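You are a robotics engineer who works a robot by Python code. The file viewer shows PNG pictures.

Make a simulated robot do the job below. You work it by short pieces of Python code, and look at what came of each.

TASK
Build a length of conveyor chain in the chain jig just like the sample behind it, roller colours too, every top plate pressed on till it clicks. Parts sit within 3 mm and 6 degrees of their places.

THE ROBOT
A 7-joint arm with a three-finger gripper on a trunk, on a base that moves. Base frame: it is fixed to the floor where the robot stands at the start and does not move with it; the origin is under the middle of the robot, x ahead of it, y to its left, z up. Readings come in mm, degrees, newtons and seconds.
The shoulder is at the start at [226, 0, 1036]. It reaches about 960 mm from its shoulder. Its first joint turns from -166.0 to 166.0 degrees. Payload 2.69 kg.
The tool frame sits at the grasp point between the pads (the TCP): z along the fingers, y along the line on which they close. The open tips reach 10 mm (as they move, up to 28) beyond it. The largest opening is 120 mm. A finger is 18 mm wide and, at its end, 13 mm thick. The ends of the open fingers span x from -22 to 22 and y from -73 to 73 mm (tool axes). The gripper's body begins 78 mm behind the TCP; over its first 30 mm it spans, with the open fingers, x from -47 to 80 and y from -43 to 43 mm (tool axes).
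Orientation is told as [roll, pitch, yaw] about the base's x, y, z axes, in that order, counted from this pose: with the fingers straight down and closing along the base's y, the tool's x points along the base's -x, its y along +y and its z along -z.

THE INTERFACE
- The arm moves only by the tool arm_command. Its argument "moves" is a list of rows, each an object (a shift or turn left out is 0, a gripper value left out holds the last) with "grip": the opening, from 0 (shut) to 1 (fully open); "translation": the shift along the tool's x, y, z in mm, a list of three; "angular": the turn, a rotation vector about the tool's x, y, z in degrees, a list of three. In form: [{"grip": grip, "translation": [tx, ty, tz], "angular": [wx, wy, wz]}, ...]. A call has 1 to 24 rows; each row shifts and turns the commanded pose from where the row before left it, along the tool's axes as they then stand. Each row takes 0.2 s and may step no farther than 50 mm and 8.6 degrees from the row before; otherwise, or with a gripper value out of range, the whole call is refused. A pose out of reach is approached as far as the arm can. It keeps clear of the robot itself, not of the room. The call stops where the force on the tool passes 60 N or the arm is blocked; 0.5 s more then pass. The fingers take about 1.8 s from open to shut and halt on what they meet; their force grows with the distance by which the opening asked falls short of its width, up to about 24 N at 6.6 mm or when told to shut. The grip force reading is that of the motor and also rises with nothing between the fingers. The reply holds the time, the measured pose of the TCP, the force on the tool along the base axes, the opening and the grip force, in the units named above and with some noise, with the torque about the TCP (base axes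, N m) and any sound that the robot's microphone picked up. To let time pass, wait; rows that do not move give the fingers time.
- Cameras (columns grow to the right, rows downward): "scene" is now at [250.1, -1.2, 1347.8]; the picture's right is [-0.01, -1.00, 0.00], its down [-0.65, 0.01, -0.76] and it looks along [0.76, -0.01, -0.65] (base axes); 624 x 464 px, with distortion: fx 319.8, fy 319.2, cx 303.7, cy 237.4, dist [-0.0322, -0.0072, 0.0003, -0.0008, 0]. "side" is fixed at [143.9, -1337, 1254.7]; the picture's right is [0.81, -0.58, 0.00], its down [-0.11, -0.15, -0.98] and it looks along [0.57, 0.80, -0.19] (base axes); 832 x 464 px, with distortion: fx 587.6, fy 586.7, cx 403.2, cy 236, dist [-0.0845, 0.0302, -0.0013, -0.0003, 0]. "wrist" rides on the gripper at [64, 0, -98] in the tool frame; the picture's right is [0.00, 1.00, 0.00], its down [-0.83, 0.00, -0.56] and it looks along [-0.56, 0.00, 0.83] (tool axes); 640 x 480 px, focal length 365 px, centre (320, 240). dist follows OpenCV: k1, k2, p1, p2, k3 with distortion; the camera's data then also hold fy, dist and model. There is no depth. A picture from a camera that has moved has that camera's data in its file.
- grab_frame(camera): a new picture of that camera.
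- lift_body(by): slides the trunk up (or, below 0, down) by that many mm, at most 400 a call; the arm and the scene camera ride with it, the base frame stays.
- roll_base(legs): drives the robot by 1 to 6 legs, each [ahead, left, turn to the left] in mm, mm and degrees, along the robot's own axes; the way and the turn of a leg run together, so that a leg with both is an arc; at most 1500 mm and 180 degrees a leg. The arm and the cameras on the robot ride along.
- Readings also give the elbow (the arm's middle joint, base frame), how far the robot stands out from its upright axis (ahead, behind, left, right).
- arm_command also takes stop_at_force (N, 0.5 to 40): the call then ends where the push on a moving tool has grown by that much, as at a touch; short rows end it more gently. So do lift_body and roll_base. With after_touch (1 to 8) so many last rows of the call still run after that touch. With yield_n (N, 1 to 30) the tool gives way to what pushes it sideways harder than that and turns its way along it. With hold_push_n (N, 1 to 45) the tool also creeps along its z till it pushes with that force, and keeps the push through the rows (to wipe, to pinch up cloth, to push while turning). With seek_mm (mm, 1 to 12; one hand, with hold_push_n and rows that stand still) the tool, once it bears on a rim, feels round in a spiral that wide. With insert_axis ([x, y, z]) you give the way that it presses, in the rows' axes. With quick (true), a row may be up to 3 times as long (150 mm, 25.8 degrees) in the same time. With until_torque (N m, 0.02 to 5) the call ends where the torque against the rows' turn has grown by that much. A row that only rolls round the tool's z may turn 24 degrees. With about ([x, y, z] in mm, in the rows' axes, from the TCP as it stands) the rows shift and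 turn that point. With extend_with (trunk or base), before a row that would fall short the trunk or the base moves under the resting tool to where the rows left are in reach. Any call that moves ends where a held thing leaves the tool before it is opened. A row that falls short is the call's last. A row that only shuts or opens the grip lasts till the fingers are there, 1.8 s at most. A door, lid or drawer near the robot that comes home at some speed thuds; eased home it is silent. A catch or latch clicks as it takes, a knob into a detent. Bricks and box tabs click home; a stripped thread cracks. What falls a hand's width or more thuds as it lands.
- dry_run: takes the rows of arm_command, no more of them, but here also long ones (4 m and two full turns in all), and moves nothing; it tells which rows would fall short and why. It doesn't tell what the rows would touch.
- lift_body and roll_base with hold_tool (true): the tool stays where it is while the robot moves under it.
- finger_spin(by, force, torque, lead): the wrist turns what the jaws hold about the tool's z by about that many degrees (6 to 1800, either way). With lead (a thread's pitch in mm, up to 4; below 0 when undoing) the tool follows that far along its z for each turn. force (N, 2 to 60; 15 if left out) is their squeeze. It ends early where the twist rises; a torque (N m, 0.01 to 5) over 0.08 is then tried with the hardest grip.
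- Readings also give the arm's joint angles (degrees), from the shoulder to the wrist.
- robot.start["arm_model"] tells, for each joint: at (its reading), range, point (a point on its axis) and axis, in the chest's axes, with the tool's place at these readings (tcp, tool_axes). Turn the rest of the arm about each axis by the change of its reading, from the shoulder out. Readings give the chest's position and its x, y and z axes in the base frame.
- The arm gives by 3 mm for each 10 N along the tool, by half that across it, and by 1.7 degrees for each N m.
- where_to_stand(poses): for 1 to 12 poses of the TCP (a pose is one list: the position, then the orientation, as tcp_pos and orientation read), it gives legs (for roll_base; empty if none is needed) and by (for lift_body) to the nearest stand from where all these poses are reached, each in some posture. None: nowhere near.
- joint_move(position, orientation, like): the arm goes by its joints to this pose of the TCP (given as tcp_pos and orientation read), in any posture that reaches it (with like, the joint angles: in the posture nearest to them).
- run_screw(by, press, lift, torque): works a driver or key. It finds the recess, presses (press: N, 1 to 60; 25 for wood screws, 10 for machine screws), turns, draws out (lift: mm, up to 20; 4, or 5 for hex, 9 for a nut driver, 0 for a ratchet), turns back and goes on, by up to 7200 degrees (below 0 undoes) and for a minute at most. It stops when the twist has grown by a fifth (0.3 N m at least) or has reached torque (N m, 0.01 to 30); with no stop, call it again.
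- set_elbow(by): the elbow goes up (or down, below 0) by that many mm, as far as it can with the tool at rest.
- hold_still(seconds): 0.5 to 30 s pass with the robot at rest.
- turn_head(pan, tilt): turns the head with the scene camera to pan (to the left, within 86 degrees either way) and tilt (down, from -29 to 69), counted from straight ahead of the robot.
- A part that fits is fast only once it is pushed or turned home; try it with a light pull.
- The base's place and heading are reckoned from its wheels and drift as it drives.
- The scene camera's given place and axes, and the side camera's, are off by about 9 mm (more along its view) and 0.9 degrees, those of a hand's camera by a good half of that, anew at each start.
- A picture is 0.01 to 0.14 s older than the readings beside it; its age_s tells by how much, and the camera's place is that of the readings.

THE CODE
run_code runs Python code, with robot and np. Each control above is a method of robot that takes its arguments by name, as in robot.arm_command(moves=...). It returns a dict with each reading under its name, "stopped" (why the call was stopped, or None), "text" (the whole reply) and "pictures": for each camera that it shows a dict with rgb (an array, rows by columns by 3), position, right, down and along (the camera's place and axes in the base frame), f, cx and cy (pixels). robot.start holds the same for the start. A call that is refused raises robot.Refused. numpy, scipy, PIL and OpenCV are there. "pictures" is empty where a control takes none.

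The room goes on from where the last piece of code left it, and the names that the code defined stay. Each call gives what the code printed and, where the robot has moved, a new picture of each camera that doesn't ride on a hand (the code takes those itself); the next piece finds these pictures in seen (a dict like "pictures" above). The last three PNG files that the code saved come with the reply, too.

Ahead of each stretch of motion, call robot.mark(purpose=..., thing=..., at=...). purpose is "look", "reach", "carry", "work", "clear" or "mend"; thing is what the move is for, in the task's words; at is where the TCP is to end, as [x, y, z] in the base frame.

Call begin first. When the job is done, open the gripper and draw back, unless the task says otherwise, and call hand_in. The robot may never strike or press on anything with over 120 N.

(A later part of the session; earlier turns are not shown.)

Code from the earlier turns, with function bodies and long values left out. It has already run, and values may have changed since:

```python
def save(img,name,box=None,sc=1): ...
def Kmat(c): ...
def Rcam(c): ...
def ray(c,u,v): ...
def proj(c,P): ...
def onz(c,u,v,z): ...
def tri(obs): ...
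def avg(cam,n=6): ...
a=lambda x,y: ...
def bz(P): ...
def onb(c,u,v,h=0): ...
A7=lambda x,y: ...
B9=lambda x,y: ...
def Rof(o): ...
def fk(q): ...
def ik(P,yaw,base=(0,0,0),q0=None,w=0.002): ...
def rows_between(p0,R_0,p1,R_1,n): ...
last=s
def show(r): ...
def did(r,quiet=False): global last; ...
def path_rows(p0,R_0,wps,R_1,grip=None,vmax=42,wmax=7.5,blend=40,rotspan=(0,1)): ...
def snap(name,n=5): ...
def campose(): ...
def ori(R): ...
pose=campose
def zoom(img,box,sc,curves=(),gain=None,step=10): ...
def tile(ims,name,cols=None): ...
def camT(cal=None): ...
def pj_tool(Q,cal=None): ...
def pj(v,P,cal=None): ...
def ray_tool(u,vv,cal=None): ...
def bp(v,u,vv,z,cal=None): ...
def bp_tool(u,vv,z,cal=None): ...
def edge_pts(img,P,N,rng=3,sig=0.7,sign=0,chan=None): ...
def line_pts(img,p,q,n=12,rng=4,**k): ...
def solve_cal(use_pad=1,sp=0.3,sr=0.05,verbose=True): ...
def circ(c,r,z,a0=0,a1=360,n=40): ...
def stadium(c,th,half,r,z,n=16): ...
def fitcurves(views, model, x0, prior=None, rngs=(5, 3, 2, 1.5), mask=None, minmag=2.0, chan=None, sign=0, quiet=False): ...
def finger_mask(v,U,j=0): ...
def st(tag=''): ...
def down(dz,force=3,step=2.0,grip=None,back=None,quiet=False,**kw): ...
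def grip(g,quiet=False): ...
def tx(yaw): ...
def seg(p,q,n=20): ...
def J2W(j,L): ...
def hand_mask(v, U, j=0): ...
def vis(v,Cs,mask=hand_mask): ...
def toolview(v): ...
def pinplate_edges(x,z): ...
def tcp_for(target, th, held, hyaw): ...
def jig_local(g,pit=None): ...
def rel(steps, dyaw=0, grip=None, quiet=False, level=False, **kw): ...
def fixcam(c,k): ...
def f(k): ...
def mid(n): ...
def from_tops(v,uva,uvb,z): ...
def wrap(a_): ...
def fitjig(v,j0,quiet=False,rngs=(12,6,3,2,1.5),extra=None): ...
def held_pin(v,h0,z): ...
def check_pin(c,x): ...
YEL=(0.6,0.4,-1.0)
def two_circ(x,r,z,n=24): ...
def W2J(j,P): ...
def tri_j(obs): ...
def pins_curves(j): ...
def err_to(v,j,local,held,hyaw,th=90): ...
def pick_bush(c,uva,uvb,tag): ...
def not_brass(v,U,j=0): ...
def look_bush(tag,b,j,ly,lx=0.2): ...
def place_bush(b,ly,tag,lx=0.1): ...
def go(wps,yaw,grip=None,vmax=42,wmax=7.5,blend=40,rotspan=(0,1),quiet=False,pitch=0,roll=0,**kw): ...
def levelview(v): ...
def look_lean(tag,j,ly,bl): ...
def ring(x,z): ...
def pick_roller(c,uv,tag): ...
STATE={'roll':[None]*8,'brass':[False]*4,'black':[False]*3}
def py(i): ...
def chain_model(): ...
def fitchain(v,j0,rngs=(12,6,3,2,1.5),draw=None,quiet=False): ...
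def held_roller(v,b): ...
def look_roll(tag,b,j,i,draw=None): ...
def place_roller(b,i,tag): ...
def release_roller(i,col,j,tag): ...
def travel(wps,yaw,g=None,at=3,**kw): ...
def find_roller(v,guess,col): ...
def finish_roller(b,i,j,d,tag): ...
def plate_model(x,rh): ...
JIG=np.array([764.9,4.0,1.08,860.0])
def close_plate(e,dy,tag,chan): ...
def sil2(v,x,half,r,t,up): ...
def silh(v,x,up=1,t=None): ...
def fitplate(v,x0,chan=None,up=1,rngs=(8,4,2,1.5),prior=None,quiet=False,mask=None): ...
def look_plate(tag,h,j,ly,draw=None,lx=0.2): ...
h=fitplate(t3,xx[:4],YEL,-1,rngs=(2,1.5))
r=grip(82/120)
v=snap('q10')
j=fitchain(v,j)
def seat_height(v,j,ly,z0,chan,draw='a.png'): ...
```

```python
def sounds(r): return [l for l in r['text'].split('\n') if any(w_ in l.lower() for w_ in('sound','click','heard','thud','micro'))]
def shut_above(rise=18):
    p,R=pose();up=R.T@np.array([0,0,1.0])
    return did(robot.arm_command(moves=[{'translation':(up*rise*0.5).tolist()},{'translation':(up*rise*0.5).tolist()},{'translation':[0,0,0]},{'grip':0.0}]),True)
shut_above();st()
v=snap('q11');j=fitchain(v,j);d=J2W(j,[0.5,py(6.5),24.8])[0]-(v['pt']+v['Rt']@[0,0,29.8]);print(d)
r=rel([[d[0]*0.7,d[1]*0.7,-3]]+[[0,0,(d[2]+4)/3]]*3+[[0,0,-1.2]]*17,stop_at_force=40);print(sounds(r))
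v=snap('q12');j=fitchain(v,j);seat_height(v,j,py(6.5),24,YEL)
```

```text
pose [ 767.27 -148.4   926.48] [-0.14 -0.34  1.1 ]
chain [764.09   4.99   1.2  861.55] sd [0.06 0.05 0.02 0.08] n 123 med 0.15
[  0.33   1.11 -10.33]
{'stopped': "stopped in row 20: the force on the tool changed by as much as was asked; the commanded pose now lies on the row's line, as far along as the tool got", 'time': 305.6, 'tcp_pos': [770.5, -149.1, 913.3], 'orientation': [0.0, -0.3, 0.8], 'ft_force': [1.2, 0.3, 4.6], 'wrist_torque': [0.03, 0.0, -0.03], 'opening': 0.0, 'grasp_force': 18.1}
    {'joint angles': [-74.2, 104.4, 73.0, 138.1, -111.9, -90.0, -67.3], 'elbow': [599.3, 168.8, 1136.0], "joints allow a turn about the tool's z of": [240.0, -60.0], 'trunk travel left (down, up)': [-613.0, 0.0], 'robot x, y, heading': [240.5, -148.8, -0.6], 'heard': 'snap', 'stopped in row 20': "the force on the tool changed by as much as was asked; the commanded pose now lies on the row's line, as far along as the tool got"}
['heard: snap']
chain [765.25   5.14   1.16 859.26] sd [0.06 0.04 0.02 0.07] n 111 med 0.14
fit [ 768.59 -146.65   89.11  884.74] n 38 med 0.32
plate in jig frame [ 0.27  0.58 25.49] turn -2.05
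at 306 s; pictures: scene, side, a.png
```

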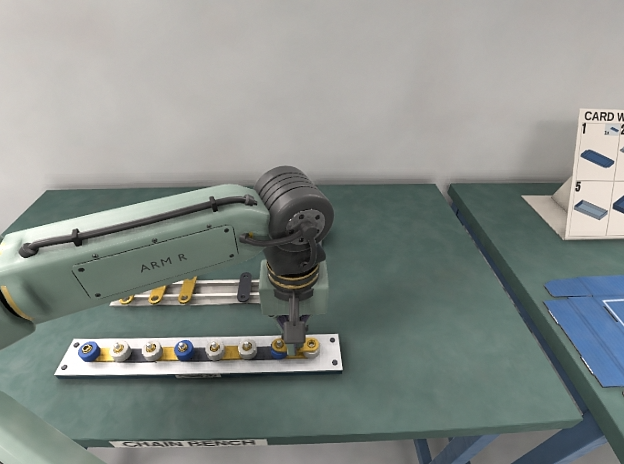

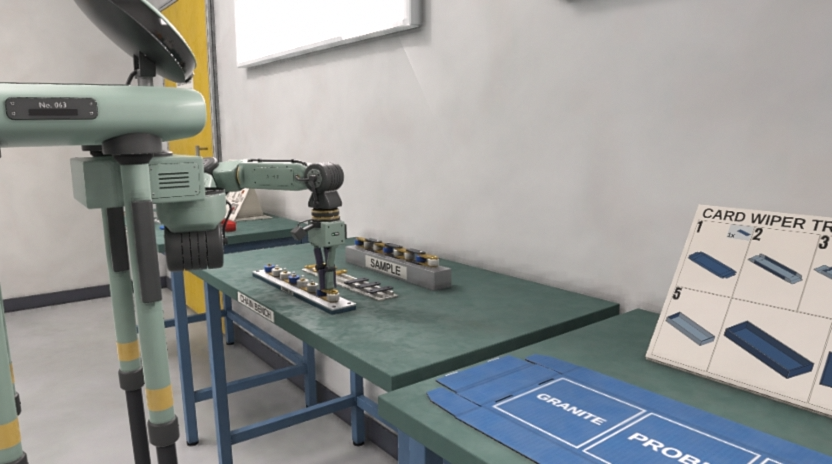

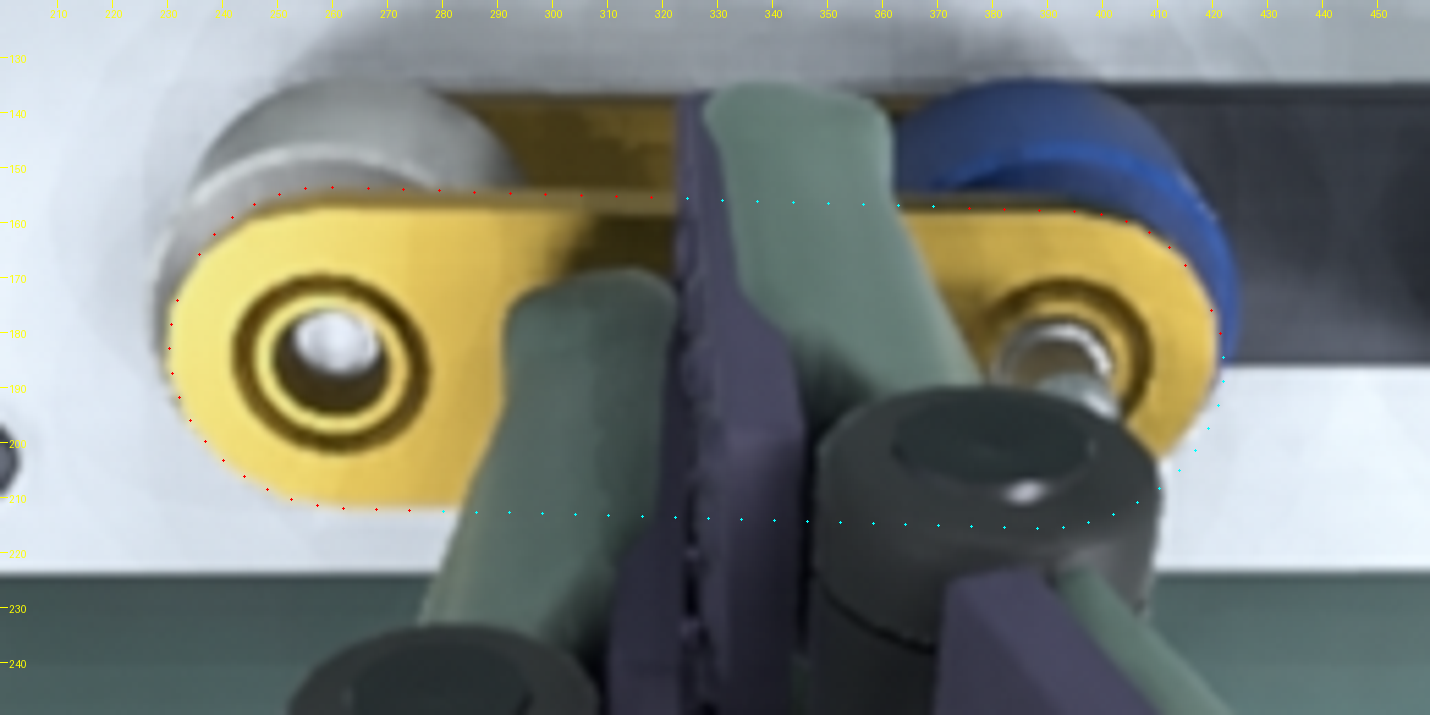

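```python
STATE['brass'][3]=True;ZBT=23.7
def rackpos(k): return np.array([905.9-1.28*(3-k),6.2+55.05*(3-k),863.4])
def fetch_plate(k,name,tag):
    G=rackpos(k);chan=YEL if k<4 else None
    robot.mark(purpose='reach',thing=name+' (rack)',at=[round(G[0]),round(G[1]),886])
    p,R=pose()
    travel([[p[0],p[1],p[2]+35],[G[0],G[1],925]],-88.8,86/120,at=2,blend=20,rotspan=(0.17,1))
    c=snap(tag);x=fitplate(c,np.r_[G[:2],1.25,G[2]],chan,rngs=(14,8,4,2,1.5),prior=[20,20,3,1.5],mask=hand_mask)
    tile([zoom(c['rgb'],(200,90,450,220),3,vis(c,silh(c,x)))],'b.png')
    assert np.linalg.norm(x[:2]-G[:2])<9 and abs(x[2]-1.25)<2
    go([[x[0],x[1],905],[x[0],x[1],892]],x[2]-90,vmax=20,blend=8,quiet=True)
    v=snap(tag+'b');x=fitplate(v,x,chan,mask=hand_mask)
    e=v['Rt'].T@(np.r_[x[:2],x[3]]-v['pt']);dy=(x[2]-90-ori(v['Rt'])[2]+90)%180-90;print('in tool',e,dy,last['opening'])
    assert np.abs(e[:2]).max()<4 and abs(dy)<2 and 24<e[2]<34
    dz=e[2]-22.2
    r=did(robot.arm_command(moves=[{'translation':[e[0]*0.8,(e[1]-0.35)*0.8,dz*0.55],'angular':[0,0,-dy if abs(dy)>0.5 else 0]},{'translation':[0,0,dz*0.45]},{'translation':[0,0,0],'grip':80/120},{'grip':65.5/120}]),True)
    print('opening',r['opening'],r['grasp_force'],r['ft_force'])
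    assert 70<r['opening']<75
    v=snap(tag+'g');h=fitplate(toolview(v),[0,0.4,90,22.2],chan,up=-1,rngs=(5,3,2,1.5),mask=(None if k<4 else hand_mask))
    tile([zoom(v['rgb'],(200,140,450,250),3.5,[pj_tool(silh(toolview(v),h,-1)[0])])],'c.png');return h
def bring_plate(h,ly,name,tag,zlow=28):
    T=J2W(JIG,[0,ly,0])[0]
    robot.mark(purpose='carry',thing=name,at=[round(T[0]),round(T[1]),909])
    p,R=pose()
    travel([[p[0],p[1],940],[T[0],T[1],938]],JIG[2],blend=30,rotspan=(0.2,1))
    print('opening',last['opening'])
    v,j,d,dy=look_plate(tag,h,JIG,ly)
    assert np.hypot(*d[:2])<9
    p,R=pose()
    r=go([p+[d[0],d[1],d[2]+max(37,zlow+3)],p+[d[0],d[1],d[2]+zlow]],ori(R)[2]+dy,vmax=6,blend=4,quiet=True,stop_at_force=6)
    v,j,d,dy=look_plate(tag+'b',h,j,ly,draw=('a.png',(100,70,560,270),3.1))
    return j,d,dy
h=fetch_plate(2,'second brass top plate','r1')
j,d,dy=bring_plate(h,py(4.5),'second brass top plate onto its link','r2')
```

```text
fit [904.96  61.34   1.12 863.89] n 84 med 0.18
fit [905.3   61.26   1.13 863.75] n 80 med 0.18
in tool [ 0.16  0.12 28.56] 0.4129207441002478 86.0
opening 72.7 23.5 [0.1, 0.7, -0.8]
fit [-0.14  0.33 89.24 22.43] n 80 med 0.16
opening 72.7
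chain [765.01   4.27   1.18 861.16] sd [0.04 0.07 0.01 0.11] n 161 med 0.22
  target-held [  0.46   0.39 -50.86] dyaw -1.03 tilt [ 0.16 -0.13]
chain [765.93   2.93   1.01 860.56] sd [0.04 0.1  0.02 0.14] n 116 med 0.23
  target-held [ -0.65  -0.92 -28.58] dyaw 0.05 tilt [ 0.27 -0.06]
at 318 s; pictures: scene, side, b.png, c.png, a.png
```

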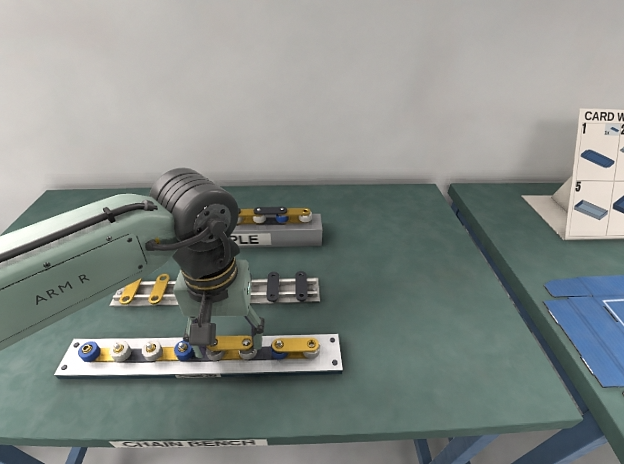

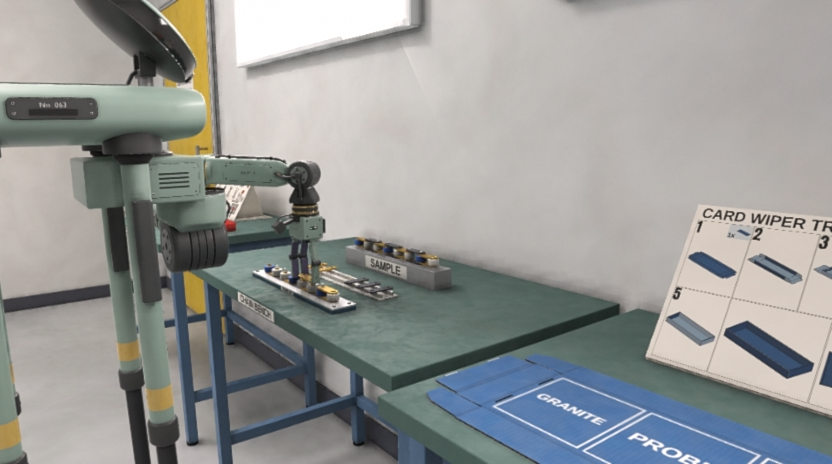

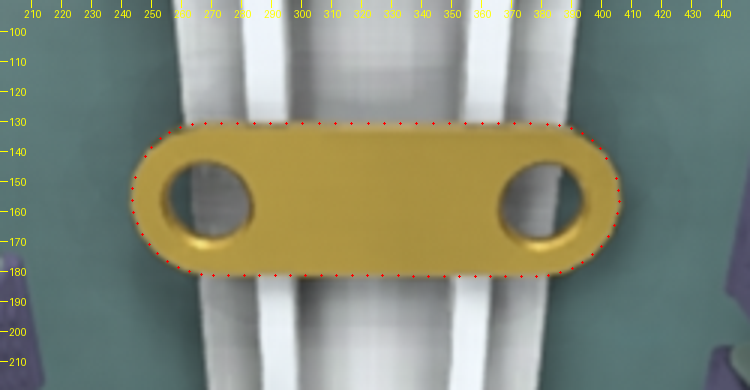

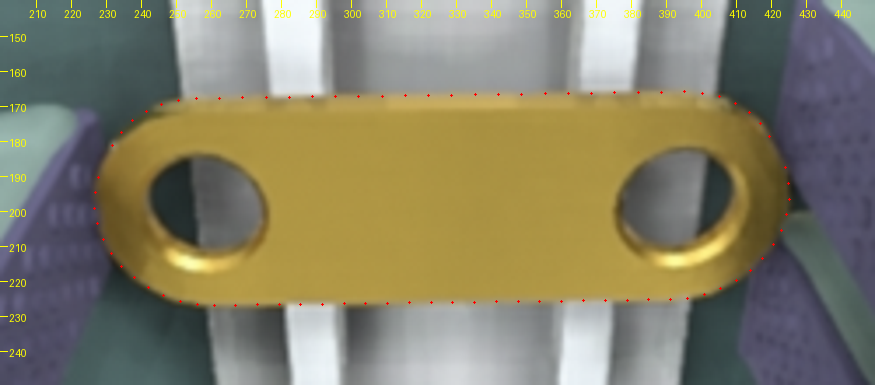

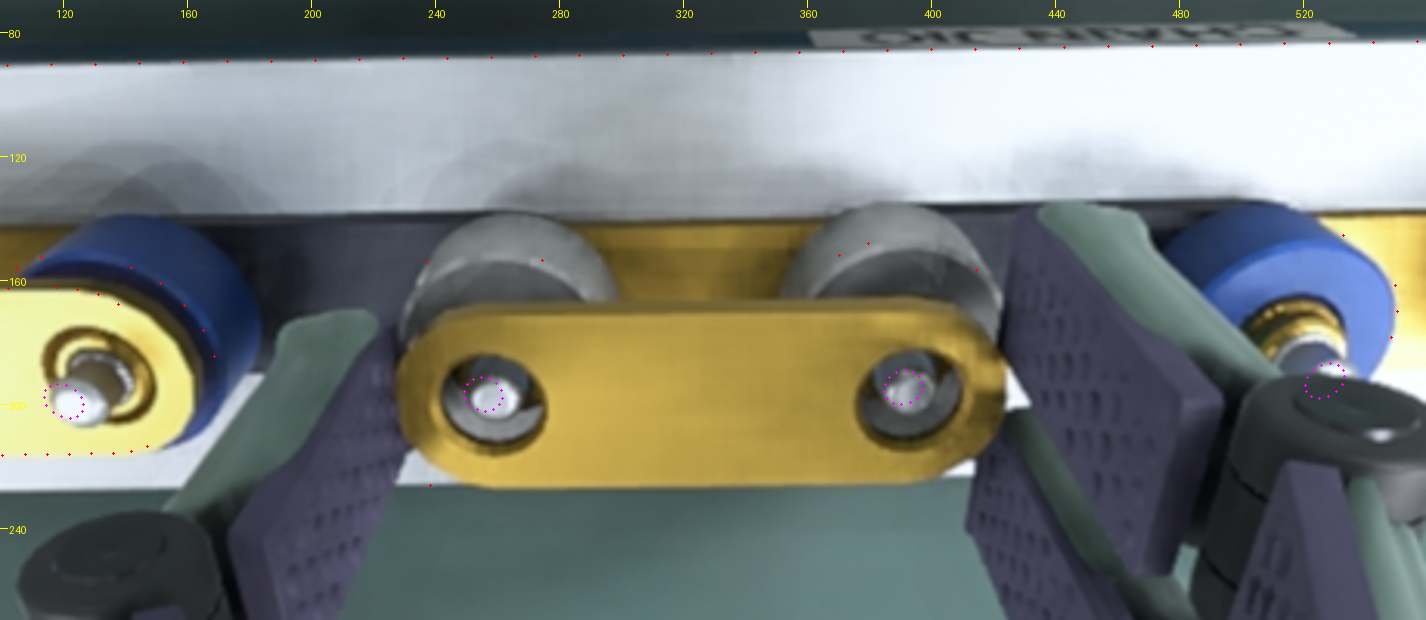

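```python
def set_plate(dx,dy_,dz,ly,j,tag,chan,dyaw=0,force=6):
    n=int(dz/1.2)+1
    r=rel([[dx,dy_,-0.5],[0,0,-1]]+[[0,0,-1.2]]*n,dyaw=dyaw,stop_at_force=force,quiet=True);print(r['stopped'] is not None,r['ft_force'],sounds(r));st()
    v=snap(tag);tile([zoom(v['rgb'],(200,140,460,240),4.5)],'b.png');return v
v=set_plate(-0.15,-0.1,10,py(4.5),j,'r3',YEL)
v,j,d,dy=look_plate('r3b',h,j,py(4.5))
assert -d[2]<24.2
grip(82/120,True)
v=snap('r4');j=fitchain(v,j);seat_height(v,j,py(4.5),25,YEL)
```

```text
True [-0.3, -0.2, 1.3] []
 pose [767.11 -46.09 909.21] [ 0.17 -0.01  0.37]
chain [766.     4.79   1.2  859.71] sd [0.04 0.07 0.02 0.09] n 117 med 0.16
  target-held [  0.01  -0.32 -22.87] dyaw 0.07 tilt [ 0.17 -0.01]
chain [766.05   4.6    1.19 859.69] sd [0.04 0.1  0.02 0.11] n 118 med 0.15
fit [767.94 -45.62  91.12 884.39] n 74 med 0.16
plate in jig frame [ 0.85  0.55 24.71] turn -0.07
at 320 s; pictures: scene, side, b.png, a.png
```

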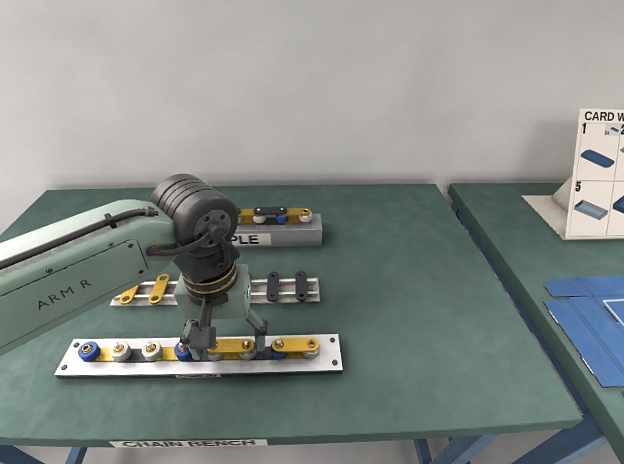

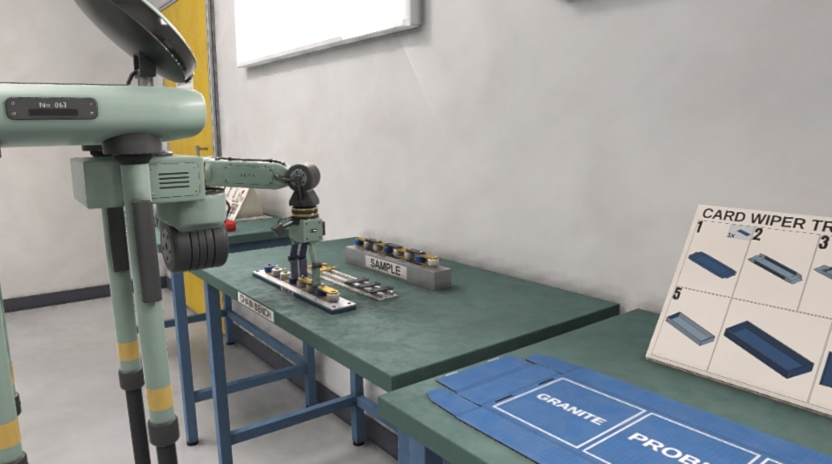

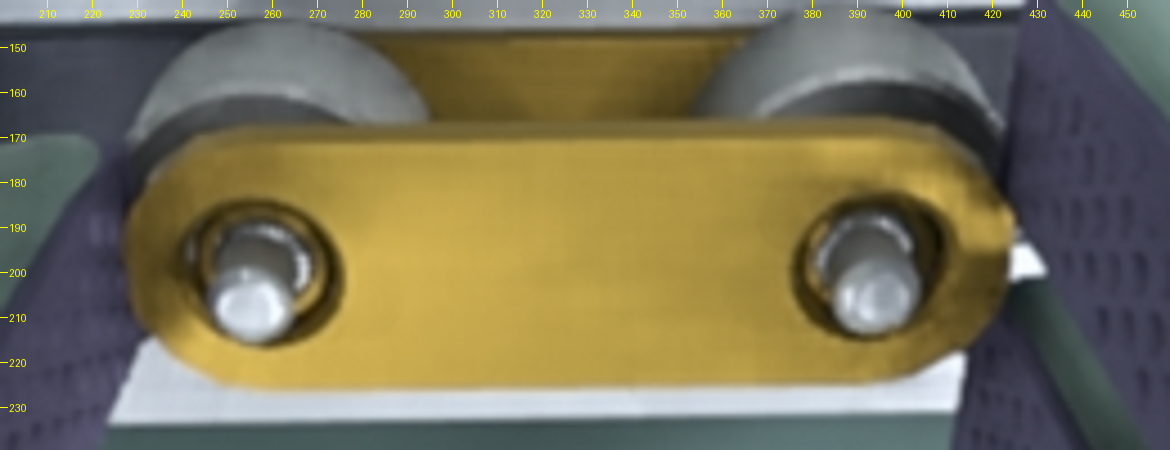

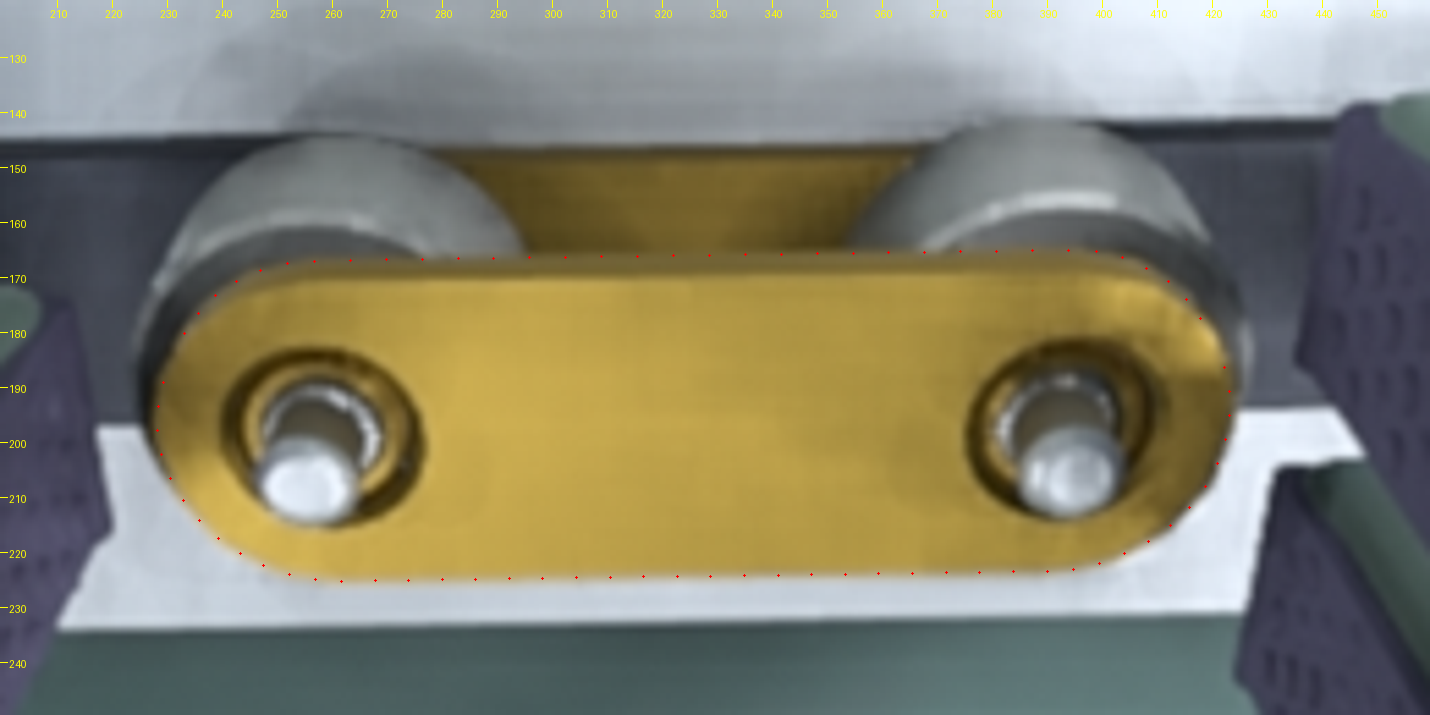

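```python
def press(ly,ztop,name,j,tag,rise=18,force=40):
    T=J2W(j,[0.6,ly,ztop+30])[0]
    robot.mark(purpose='work',thing='press the '+name+' till it clicks',at=list(np.round(T)))
    shut_above(rise)
    v=snap(tag);j=fitchain(v,j);d=J2W(j,[0.6,ly+0.2,ztop])[0]-(v['pt']+v['Rt']@[0,0,29.8]);print(d)
    assert np.hypot(*d[:2])<4
    n=max(1,int(-(d[2]+4)/2.5)+1)
    r=rel([[d[0]*0.6,d[1]*0.6,-2.5]]+[[0,0,(d[2]+4)/n]]*n+[[0,0,-1.2]]*18,stop_at_force=force,quiet=True);print(r['stopped'],r['ft_force'],sounds(r));st()
    v=snap(tag+'b');tile([zoom(v['rgb'],(200,120,460,250),5)],'a.png');return r,j
r,j=press(py(4.5),24.7,'second brass top plate',j,'r5')
```

```text
chain [765.86   5.29   1.18 860.35] sd [0.04 0.06 0.01 0.09] n 197 med 0.21
[  0.64   1.16 -11.68]
stopped in row 21: the force on the tool changed by as much as was asked; the commanded pose now lies on the row's line, as far along as the tool got [1.0, 0.1, 3.5] ['heard: snap']
 pose [767.14 -45.87 915.09] [ 0.11 -0.08  0.3 ]
at 327 s; pictures: scene, side, a.png
```

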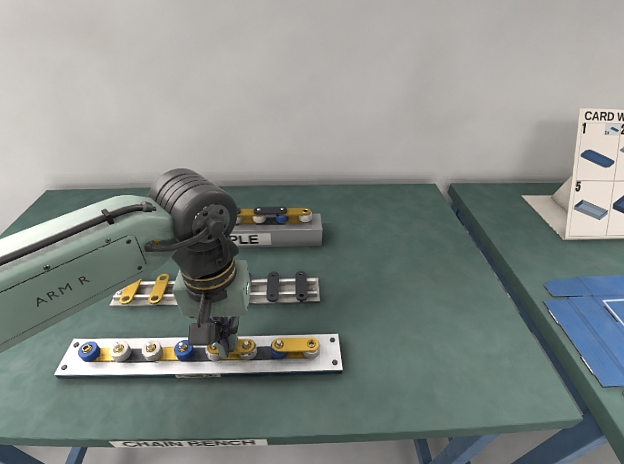

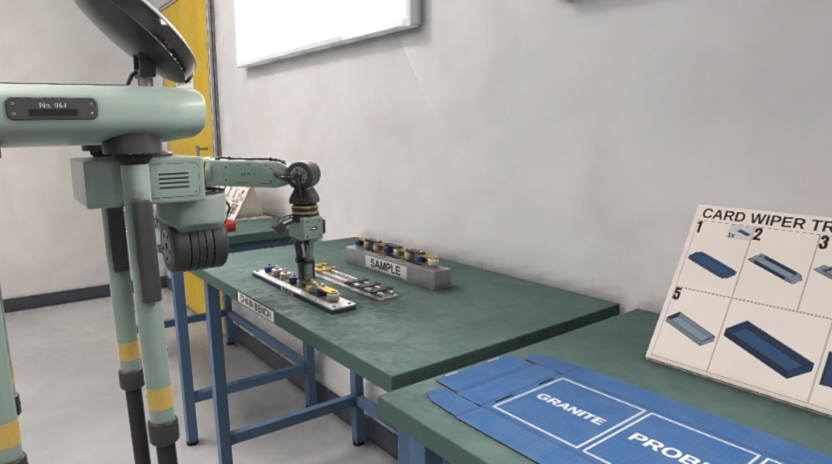

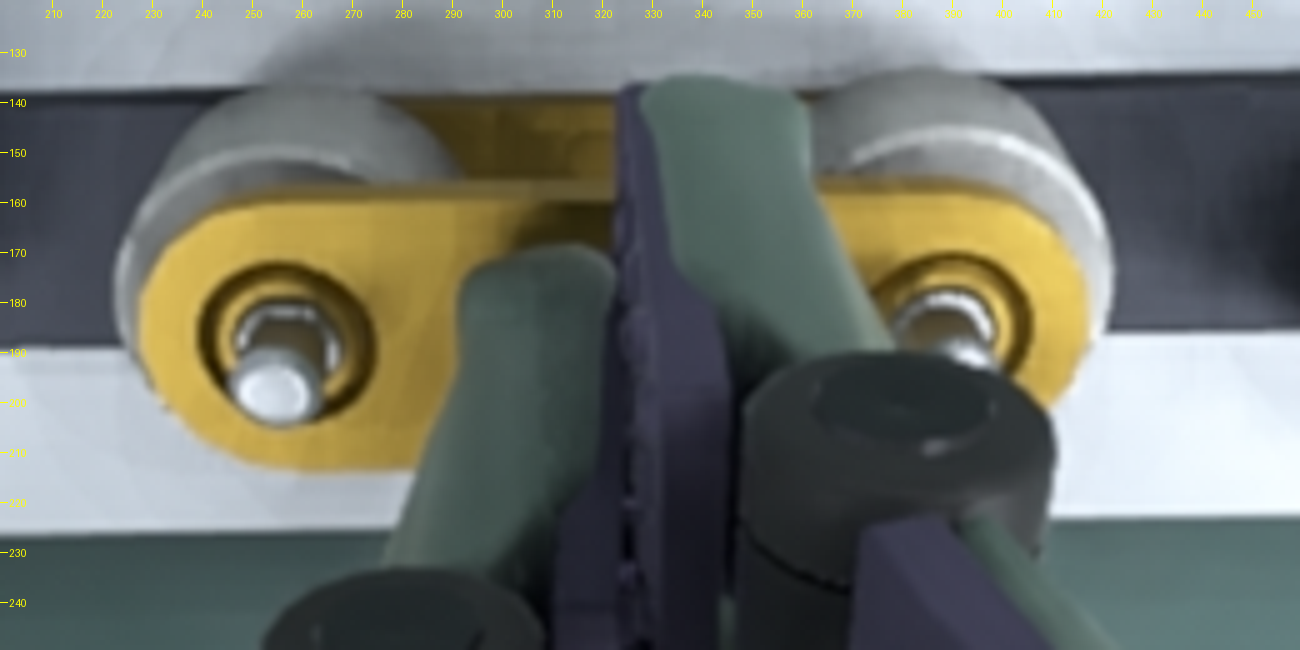

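```python
STATE['brass'][2]=True
JIG=np.array([765.6,4.4,1.13,860.2])
h=fetch_plate(1,'third brass top plate','s1')
j,d,dy=bring_plate(h,py(2.5),'third brass top plate onto its link','s2')
```

```text
fit [903.62 115.62   1.12 863.41] n 84 med 0.17
fit [904.85 115.86   1.14 865.27] n 80 med 0.16
in tool [ 0.1  -0.08 28.51] -0.12408537046955814 85.5
opening 72.7 23.2 [0.2, 0.2, 0.2]
fit [-0.2   0.36 90.31 22.96] n 80 med 0.2
opening 72.7
chain [765.51   4.95   1.31 861.22] sd [0.04 0.09 0.01 0.12] n 160 med 0.24
  target-held [  2.34  -1.94 -48.87] dyaw 0.52 tilt [ 0.35 -0.48]
chain [766.48   5.75   1.09 860.95] sd [0.05 0.1  0.02 0.13] n 117 med 0.14
  target-held [ -0.57   1.58 -27.74] dyaw -0.11 tilt [-0.03  0.22]
at 339 s; pictures: scene, side, b.png, c.png, a.png
```

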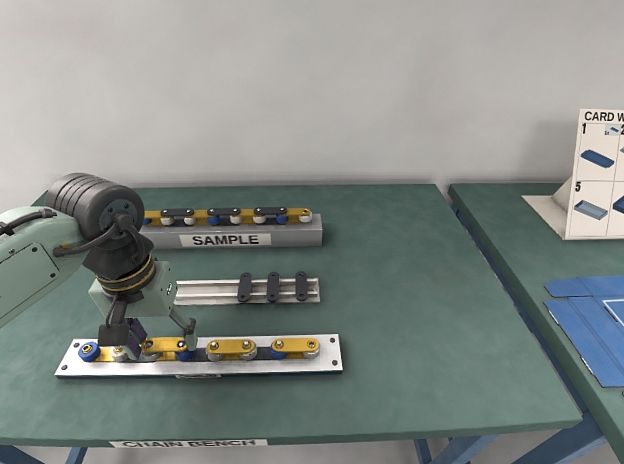

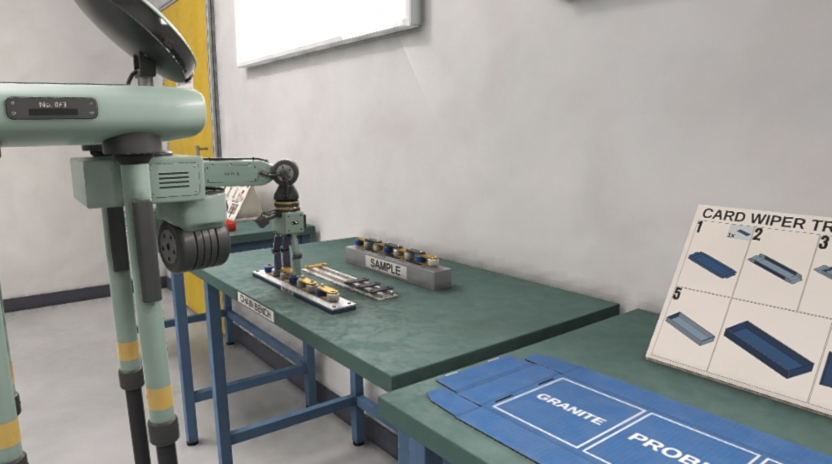

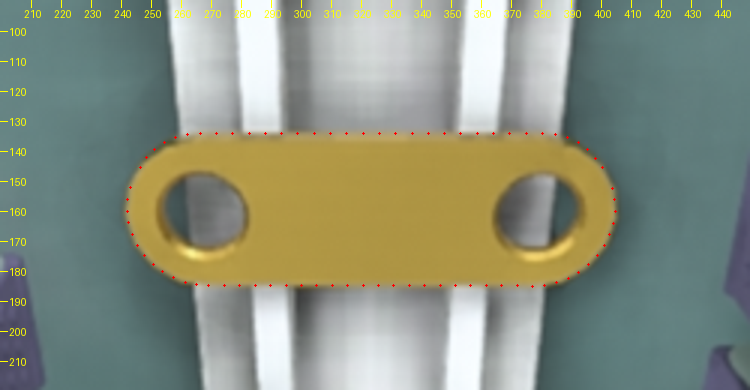

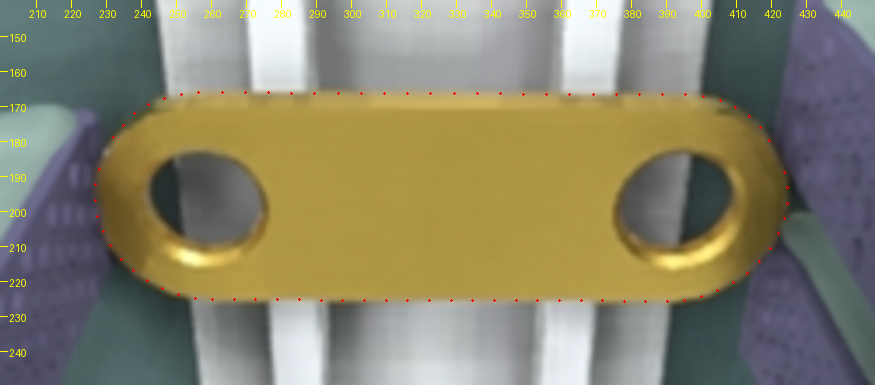

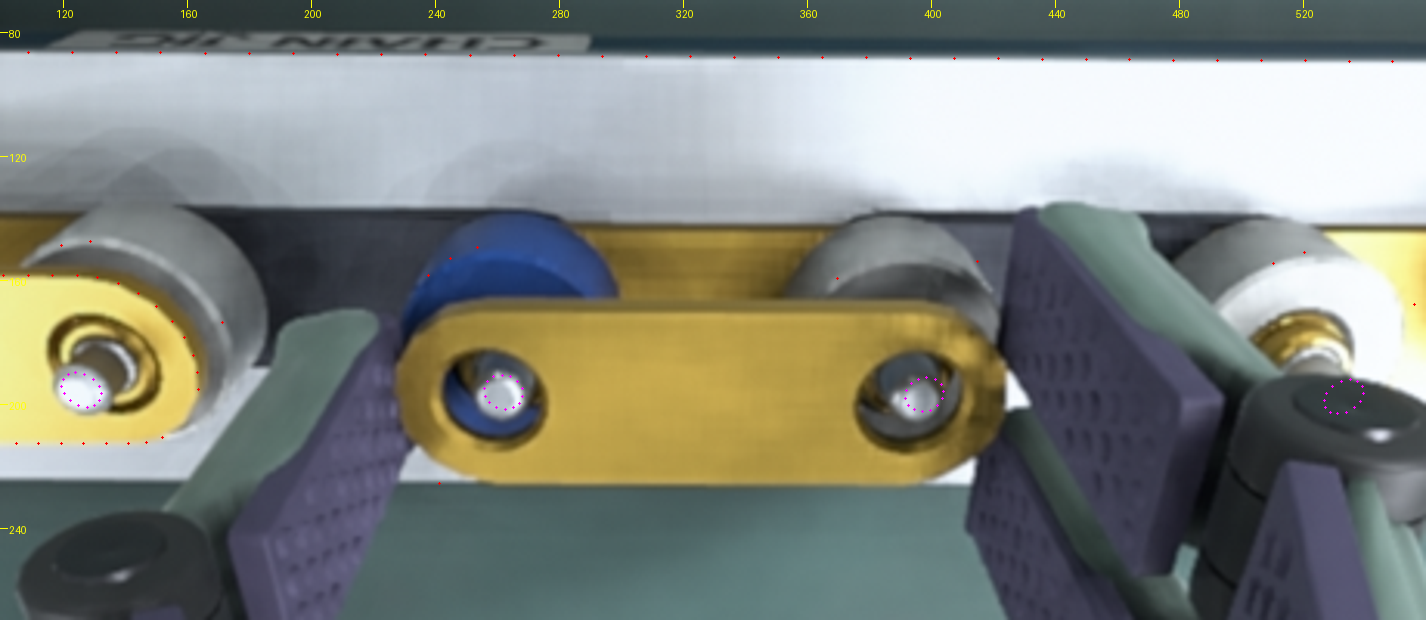

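```python
v=set_plate(0,0.8,9.5,py(2.5),j,'s3',YEL)
v,j,d,dy=look_plate('s3b',h,j,py(2.5))
assert -d[2]<24.0
grip(82/120,True)
v=snap('s4');j=fitchain(v,j);L=seat_height(v,j,py(2.5),25,YEL,draw='c.png')
assert L[2]<25.6
r,j=press(py(2.5),24.7,'third brass top plate',j,'s5')
```

```text
True [0.3, 0.0, -0.2] []
 pose [766.22  54.19 909.63] [-0.08  0.15  1.55]
chain [766.5    4.62   1.18 860.76] sd [0.05 0.08 0.02 0.16] n 128 med 0.29
  target-held [ -0.68   0.9  -21.71] dyaw -0.05 tilt [-0.08  0.15]
chain [766.46   4.82   1.2  860.87] sd [0.05 0.09 0.02 0.14] n 131 med 0.36
fit [766.68  57.71  91.19 887.49] n 64 med 0.19
plate in jig frame [ 1.32  2.07 26.62] turn -0.0
Traceback (most recent call last):
  File "code90", line 7, in <module>
    assert L[2]<25.6
           ^^^^^^^^^
AssertionError
at 342 s; pictures: scene, side, b.png, c.png
```

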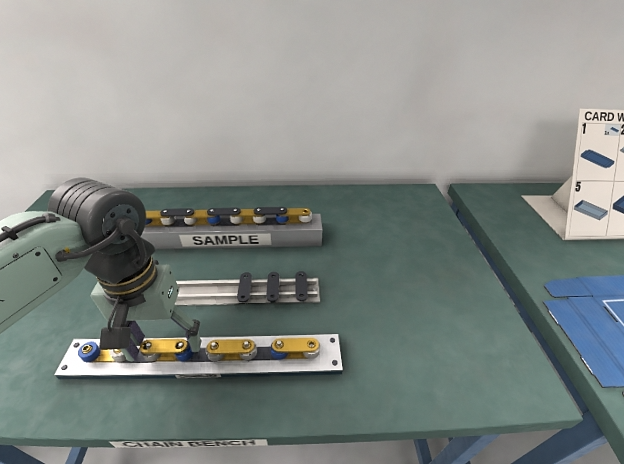

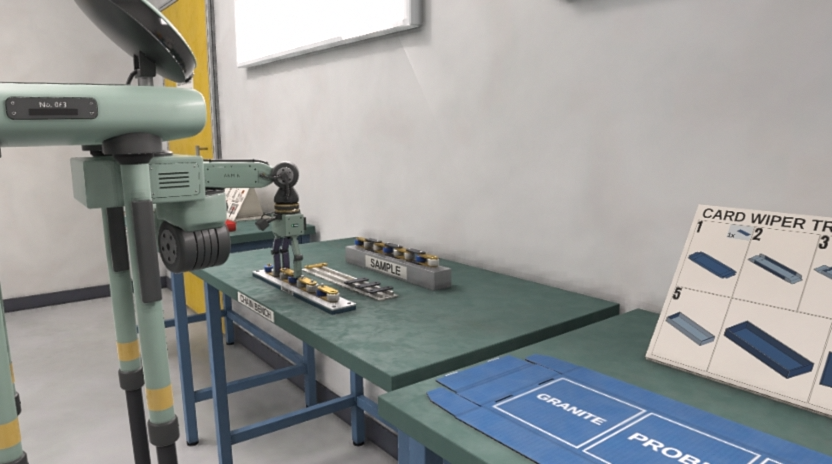

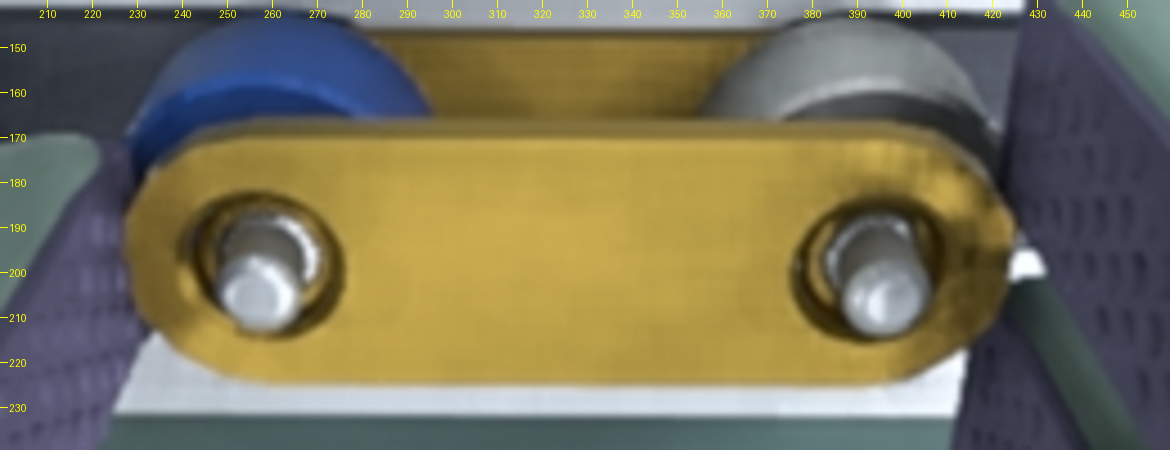

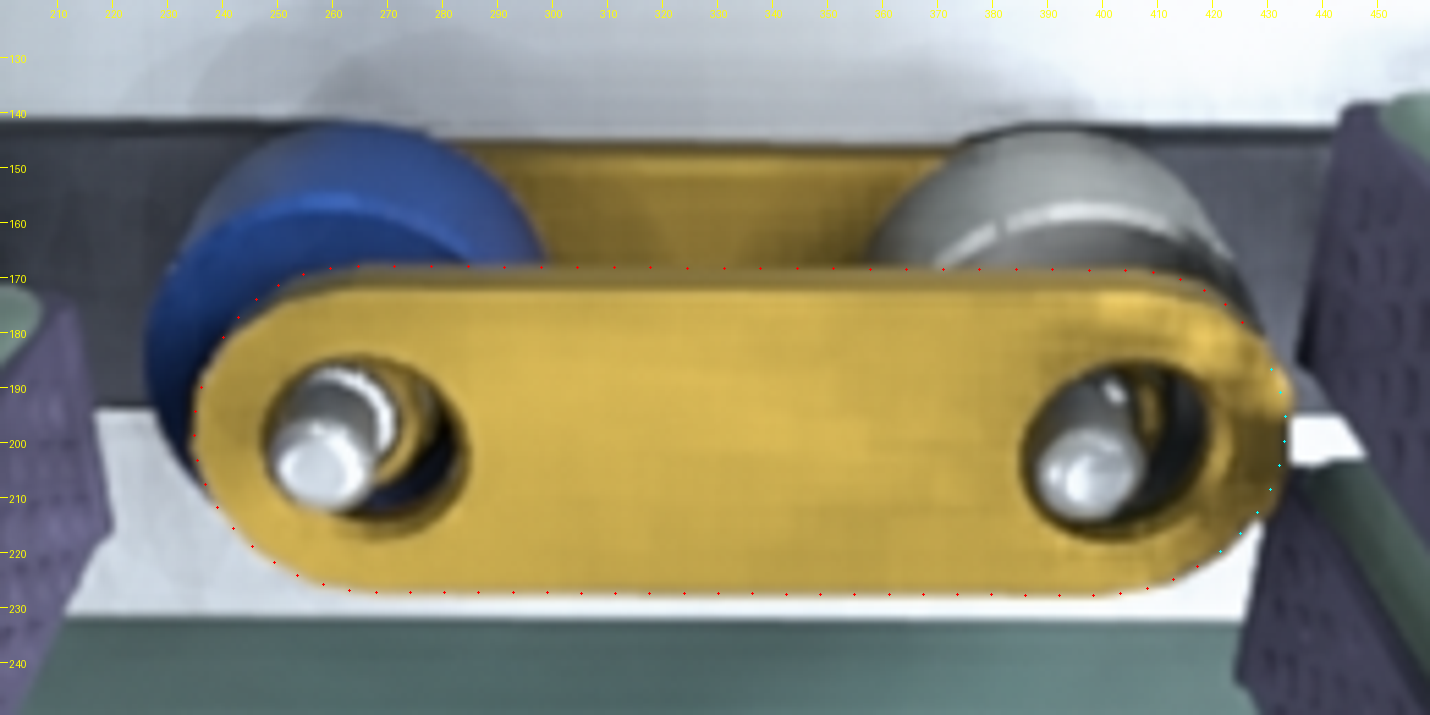

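```python
robot.mark(purpose='mend',thing='third brass top plate: nudge it back onto its bushes',at=[766,54,910])
r=grip(74.2/120)
v=snap('s6');j=fitchain(v,j);L=seat_height(v,j,py(2.5),25,YEL,draw='a.png')
```

```text
{'stopped': None, 'time': 343.0, 'tcp_pos': [765.9, 53.7, 909.0], 'orientation': [0.1, 0.3, 1.3], 'ft_force': [-0.1, 1.0, 0.2], 'wrist_torque': [-0.02, 0.0, 0.0], 'opening': 73.4, 'grasp_force': 0.3}
    {'mean force': [0.26, 0.21, -0.21], 'joint angles': [-101.8, 105.9, 79.1, 127.5, -109.3, -89.0, -28.7], 'elbow': [435.1, 188.4, 1141.2], "joints allow a turn about the tool's z of": [200.0, -40.0], 'trunk travel left (down, up)': [-613.0, 0.0], 'robot x, y, heading': [240.5, -148.7, -0.6]}
chain [766.48   4.76   1.19 860.81] sd [0.05 0.09 0.02 0.15] n 126 med 0.33
fit [766.63  55.14  91.33 885.1 ] n 56 med 0.16
plate in jig frame [ 1.19 -0.43 24.29] turn 0.15
at 343 s; pictures: scene, side, a.png
```

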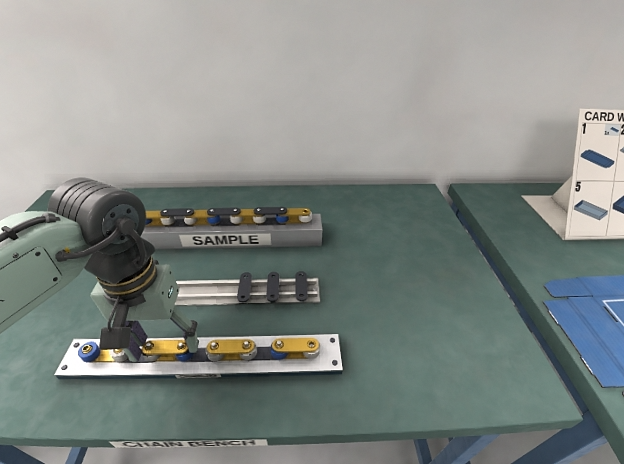

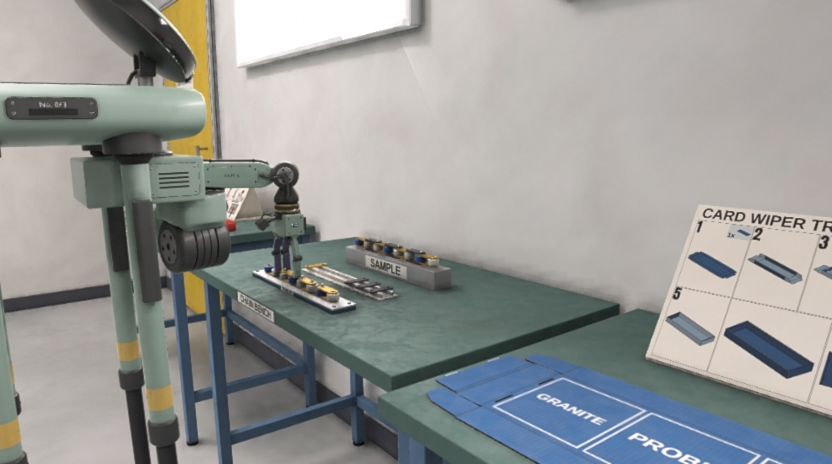

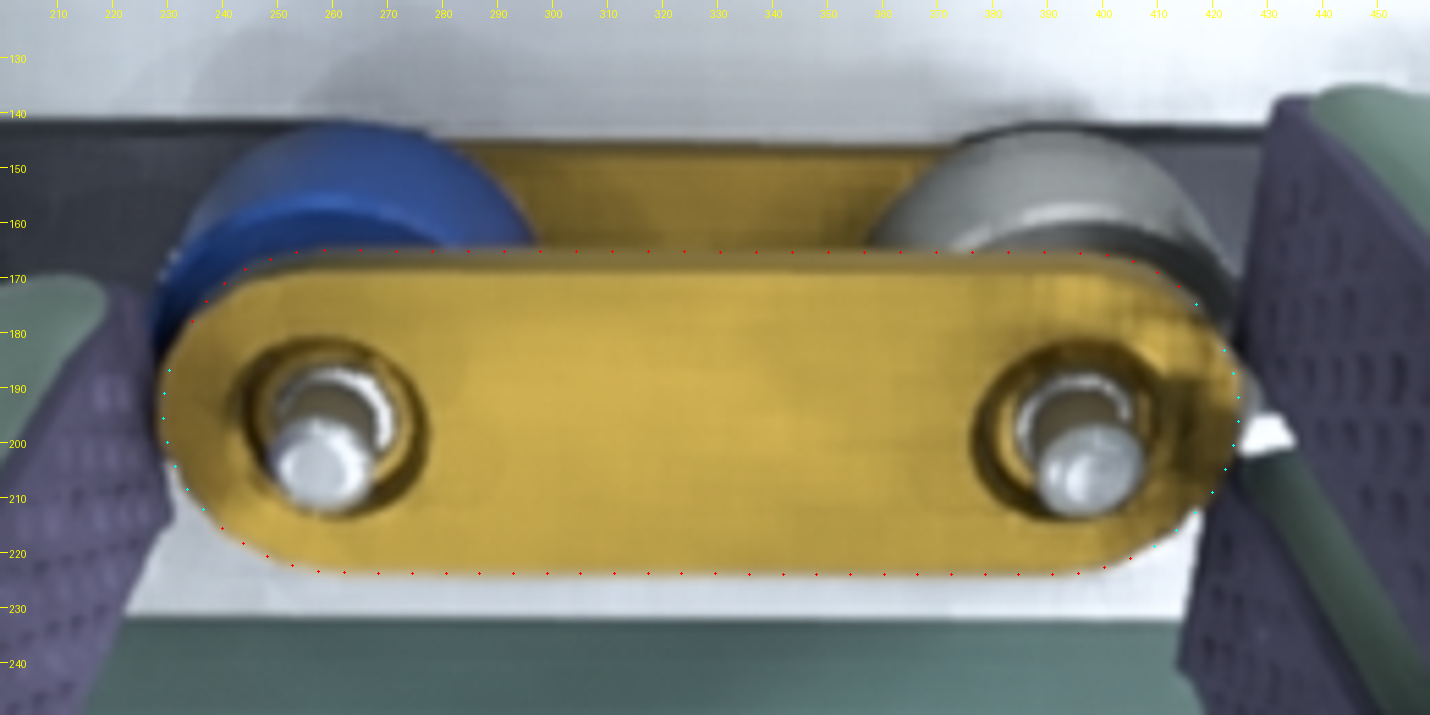

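```python
grip(81/120,True)
v=snap('s7');j=fitchain(v,j);L=seat_height(v,j,py(2.5),25,YEL,draw='c.png')
assert L[2]<25.4
r,j=press(py(2.5),24.7,'third brass top plate',j,'s8')
```

```text
chain [766.47   4.61   1.18 860.93] sd [0.04 0.08 0.02 0.12] n 127 med 0.36
fit [766.69  55.    91.26 884.97] n 71 med 0.24
plate in jig frame [ 1.26 -0.43 24.04] turn 0.08
chain [765.96   4.67   1.19 860.39] sd [0.04 0.06 0.02 0.11] n 195 med 0.28
[ -0.04   1.31 -12.3 ]
stopped in row 21: the force on the tool changed by as much as was asked; the commanded pose now lies on the row's line, as far along as the tool got [-0.3, 0.6, 6.7] ['heard: snap']
 pose [766.62  55.38 915.  ] [-0.06  0.09  1.52]
at 350 s; pictures: scene, side, c.png, a.png
```

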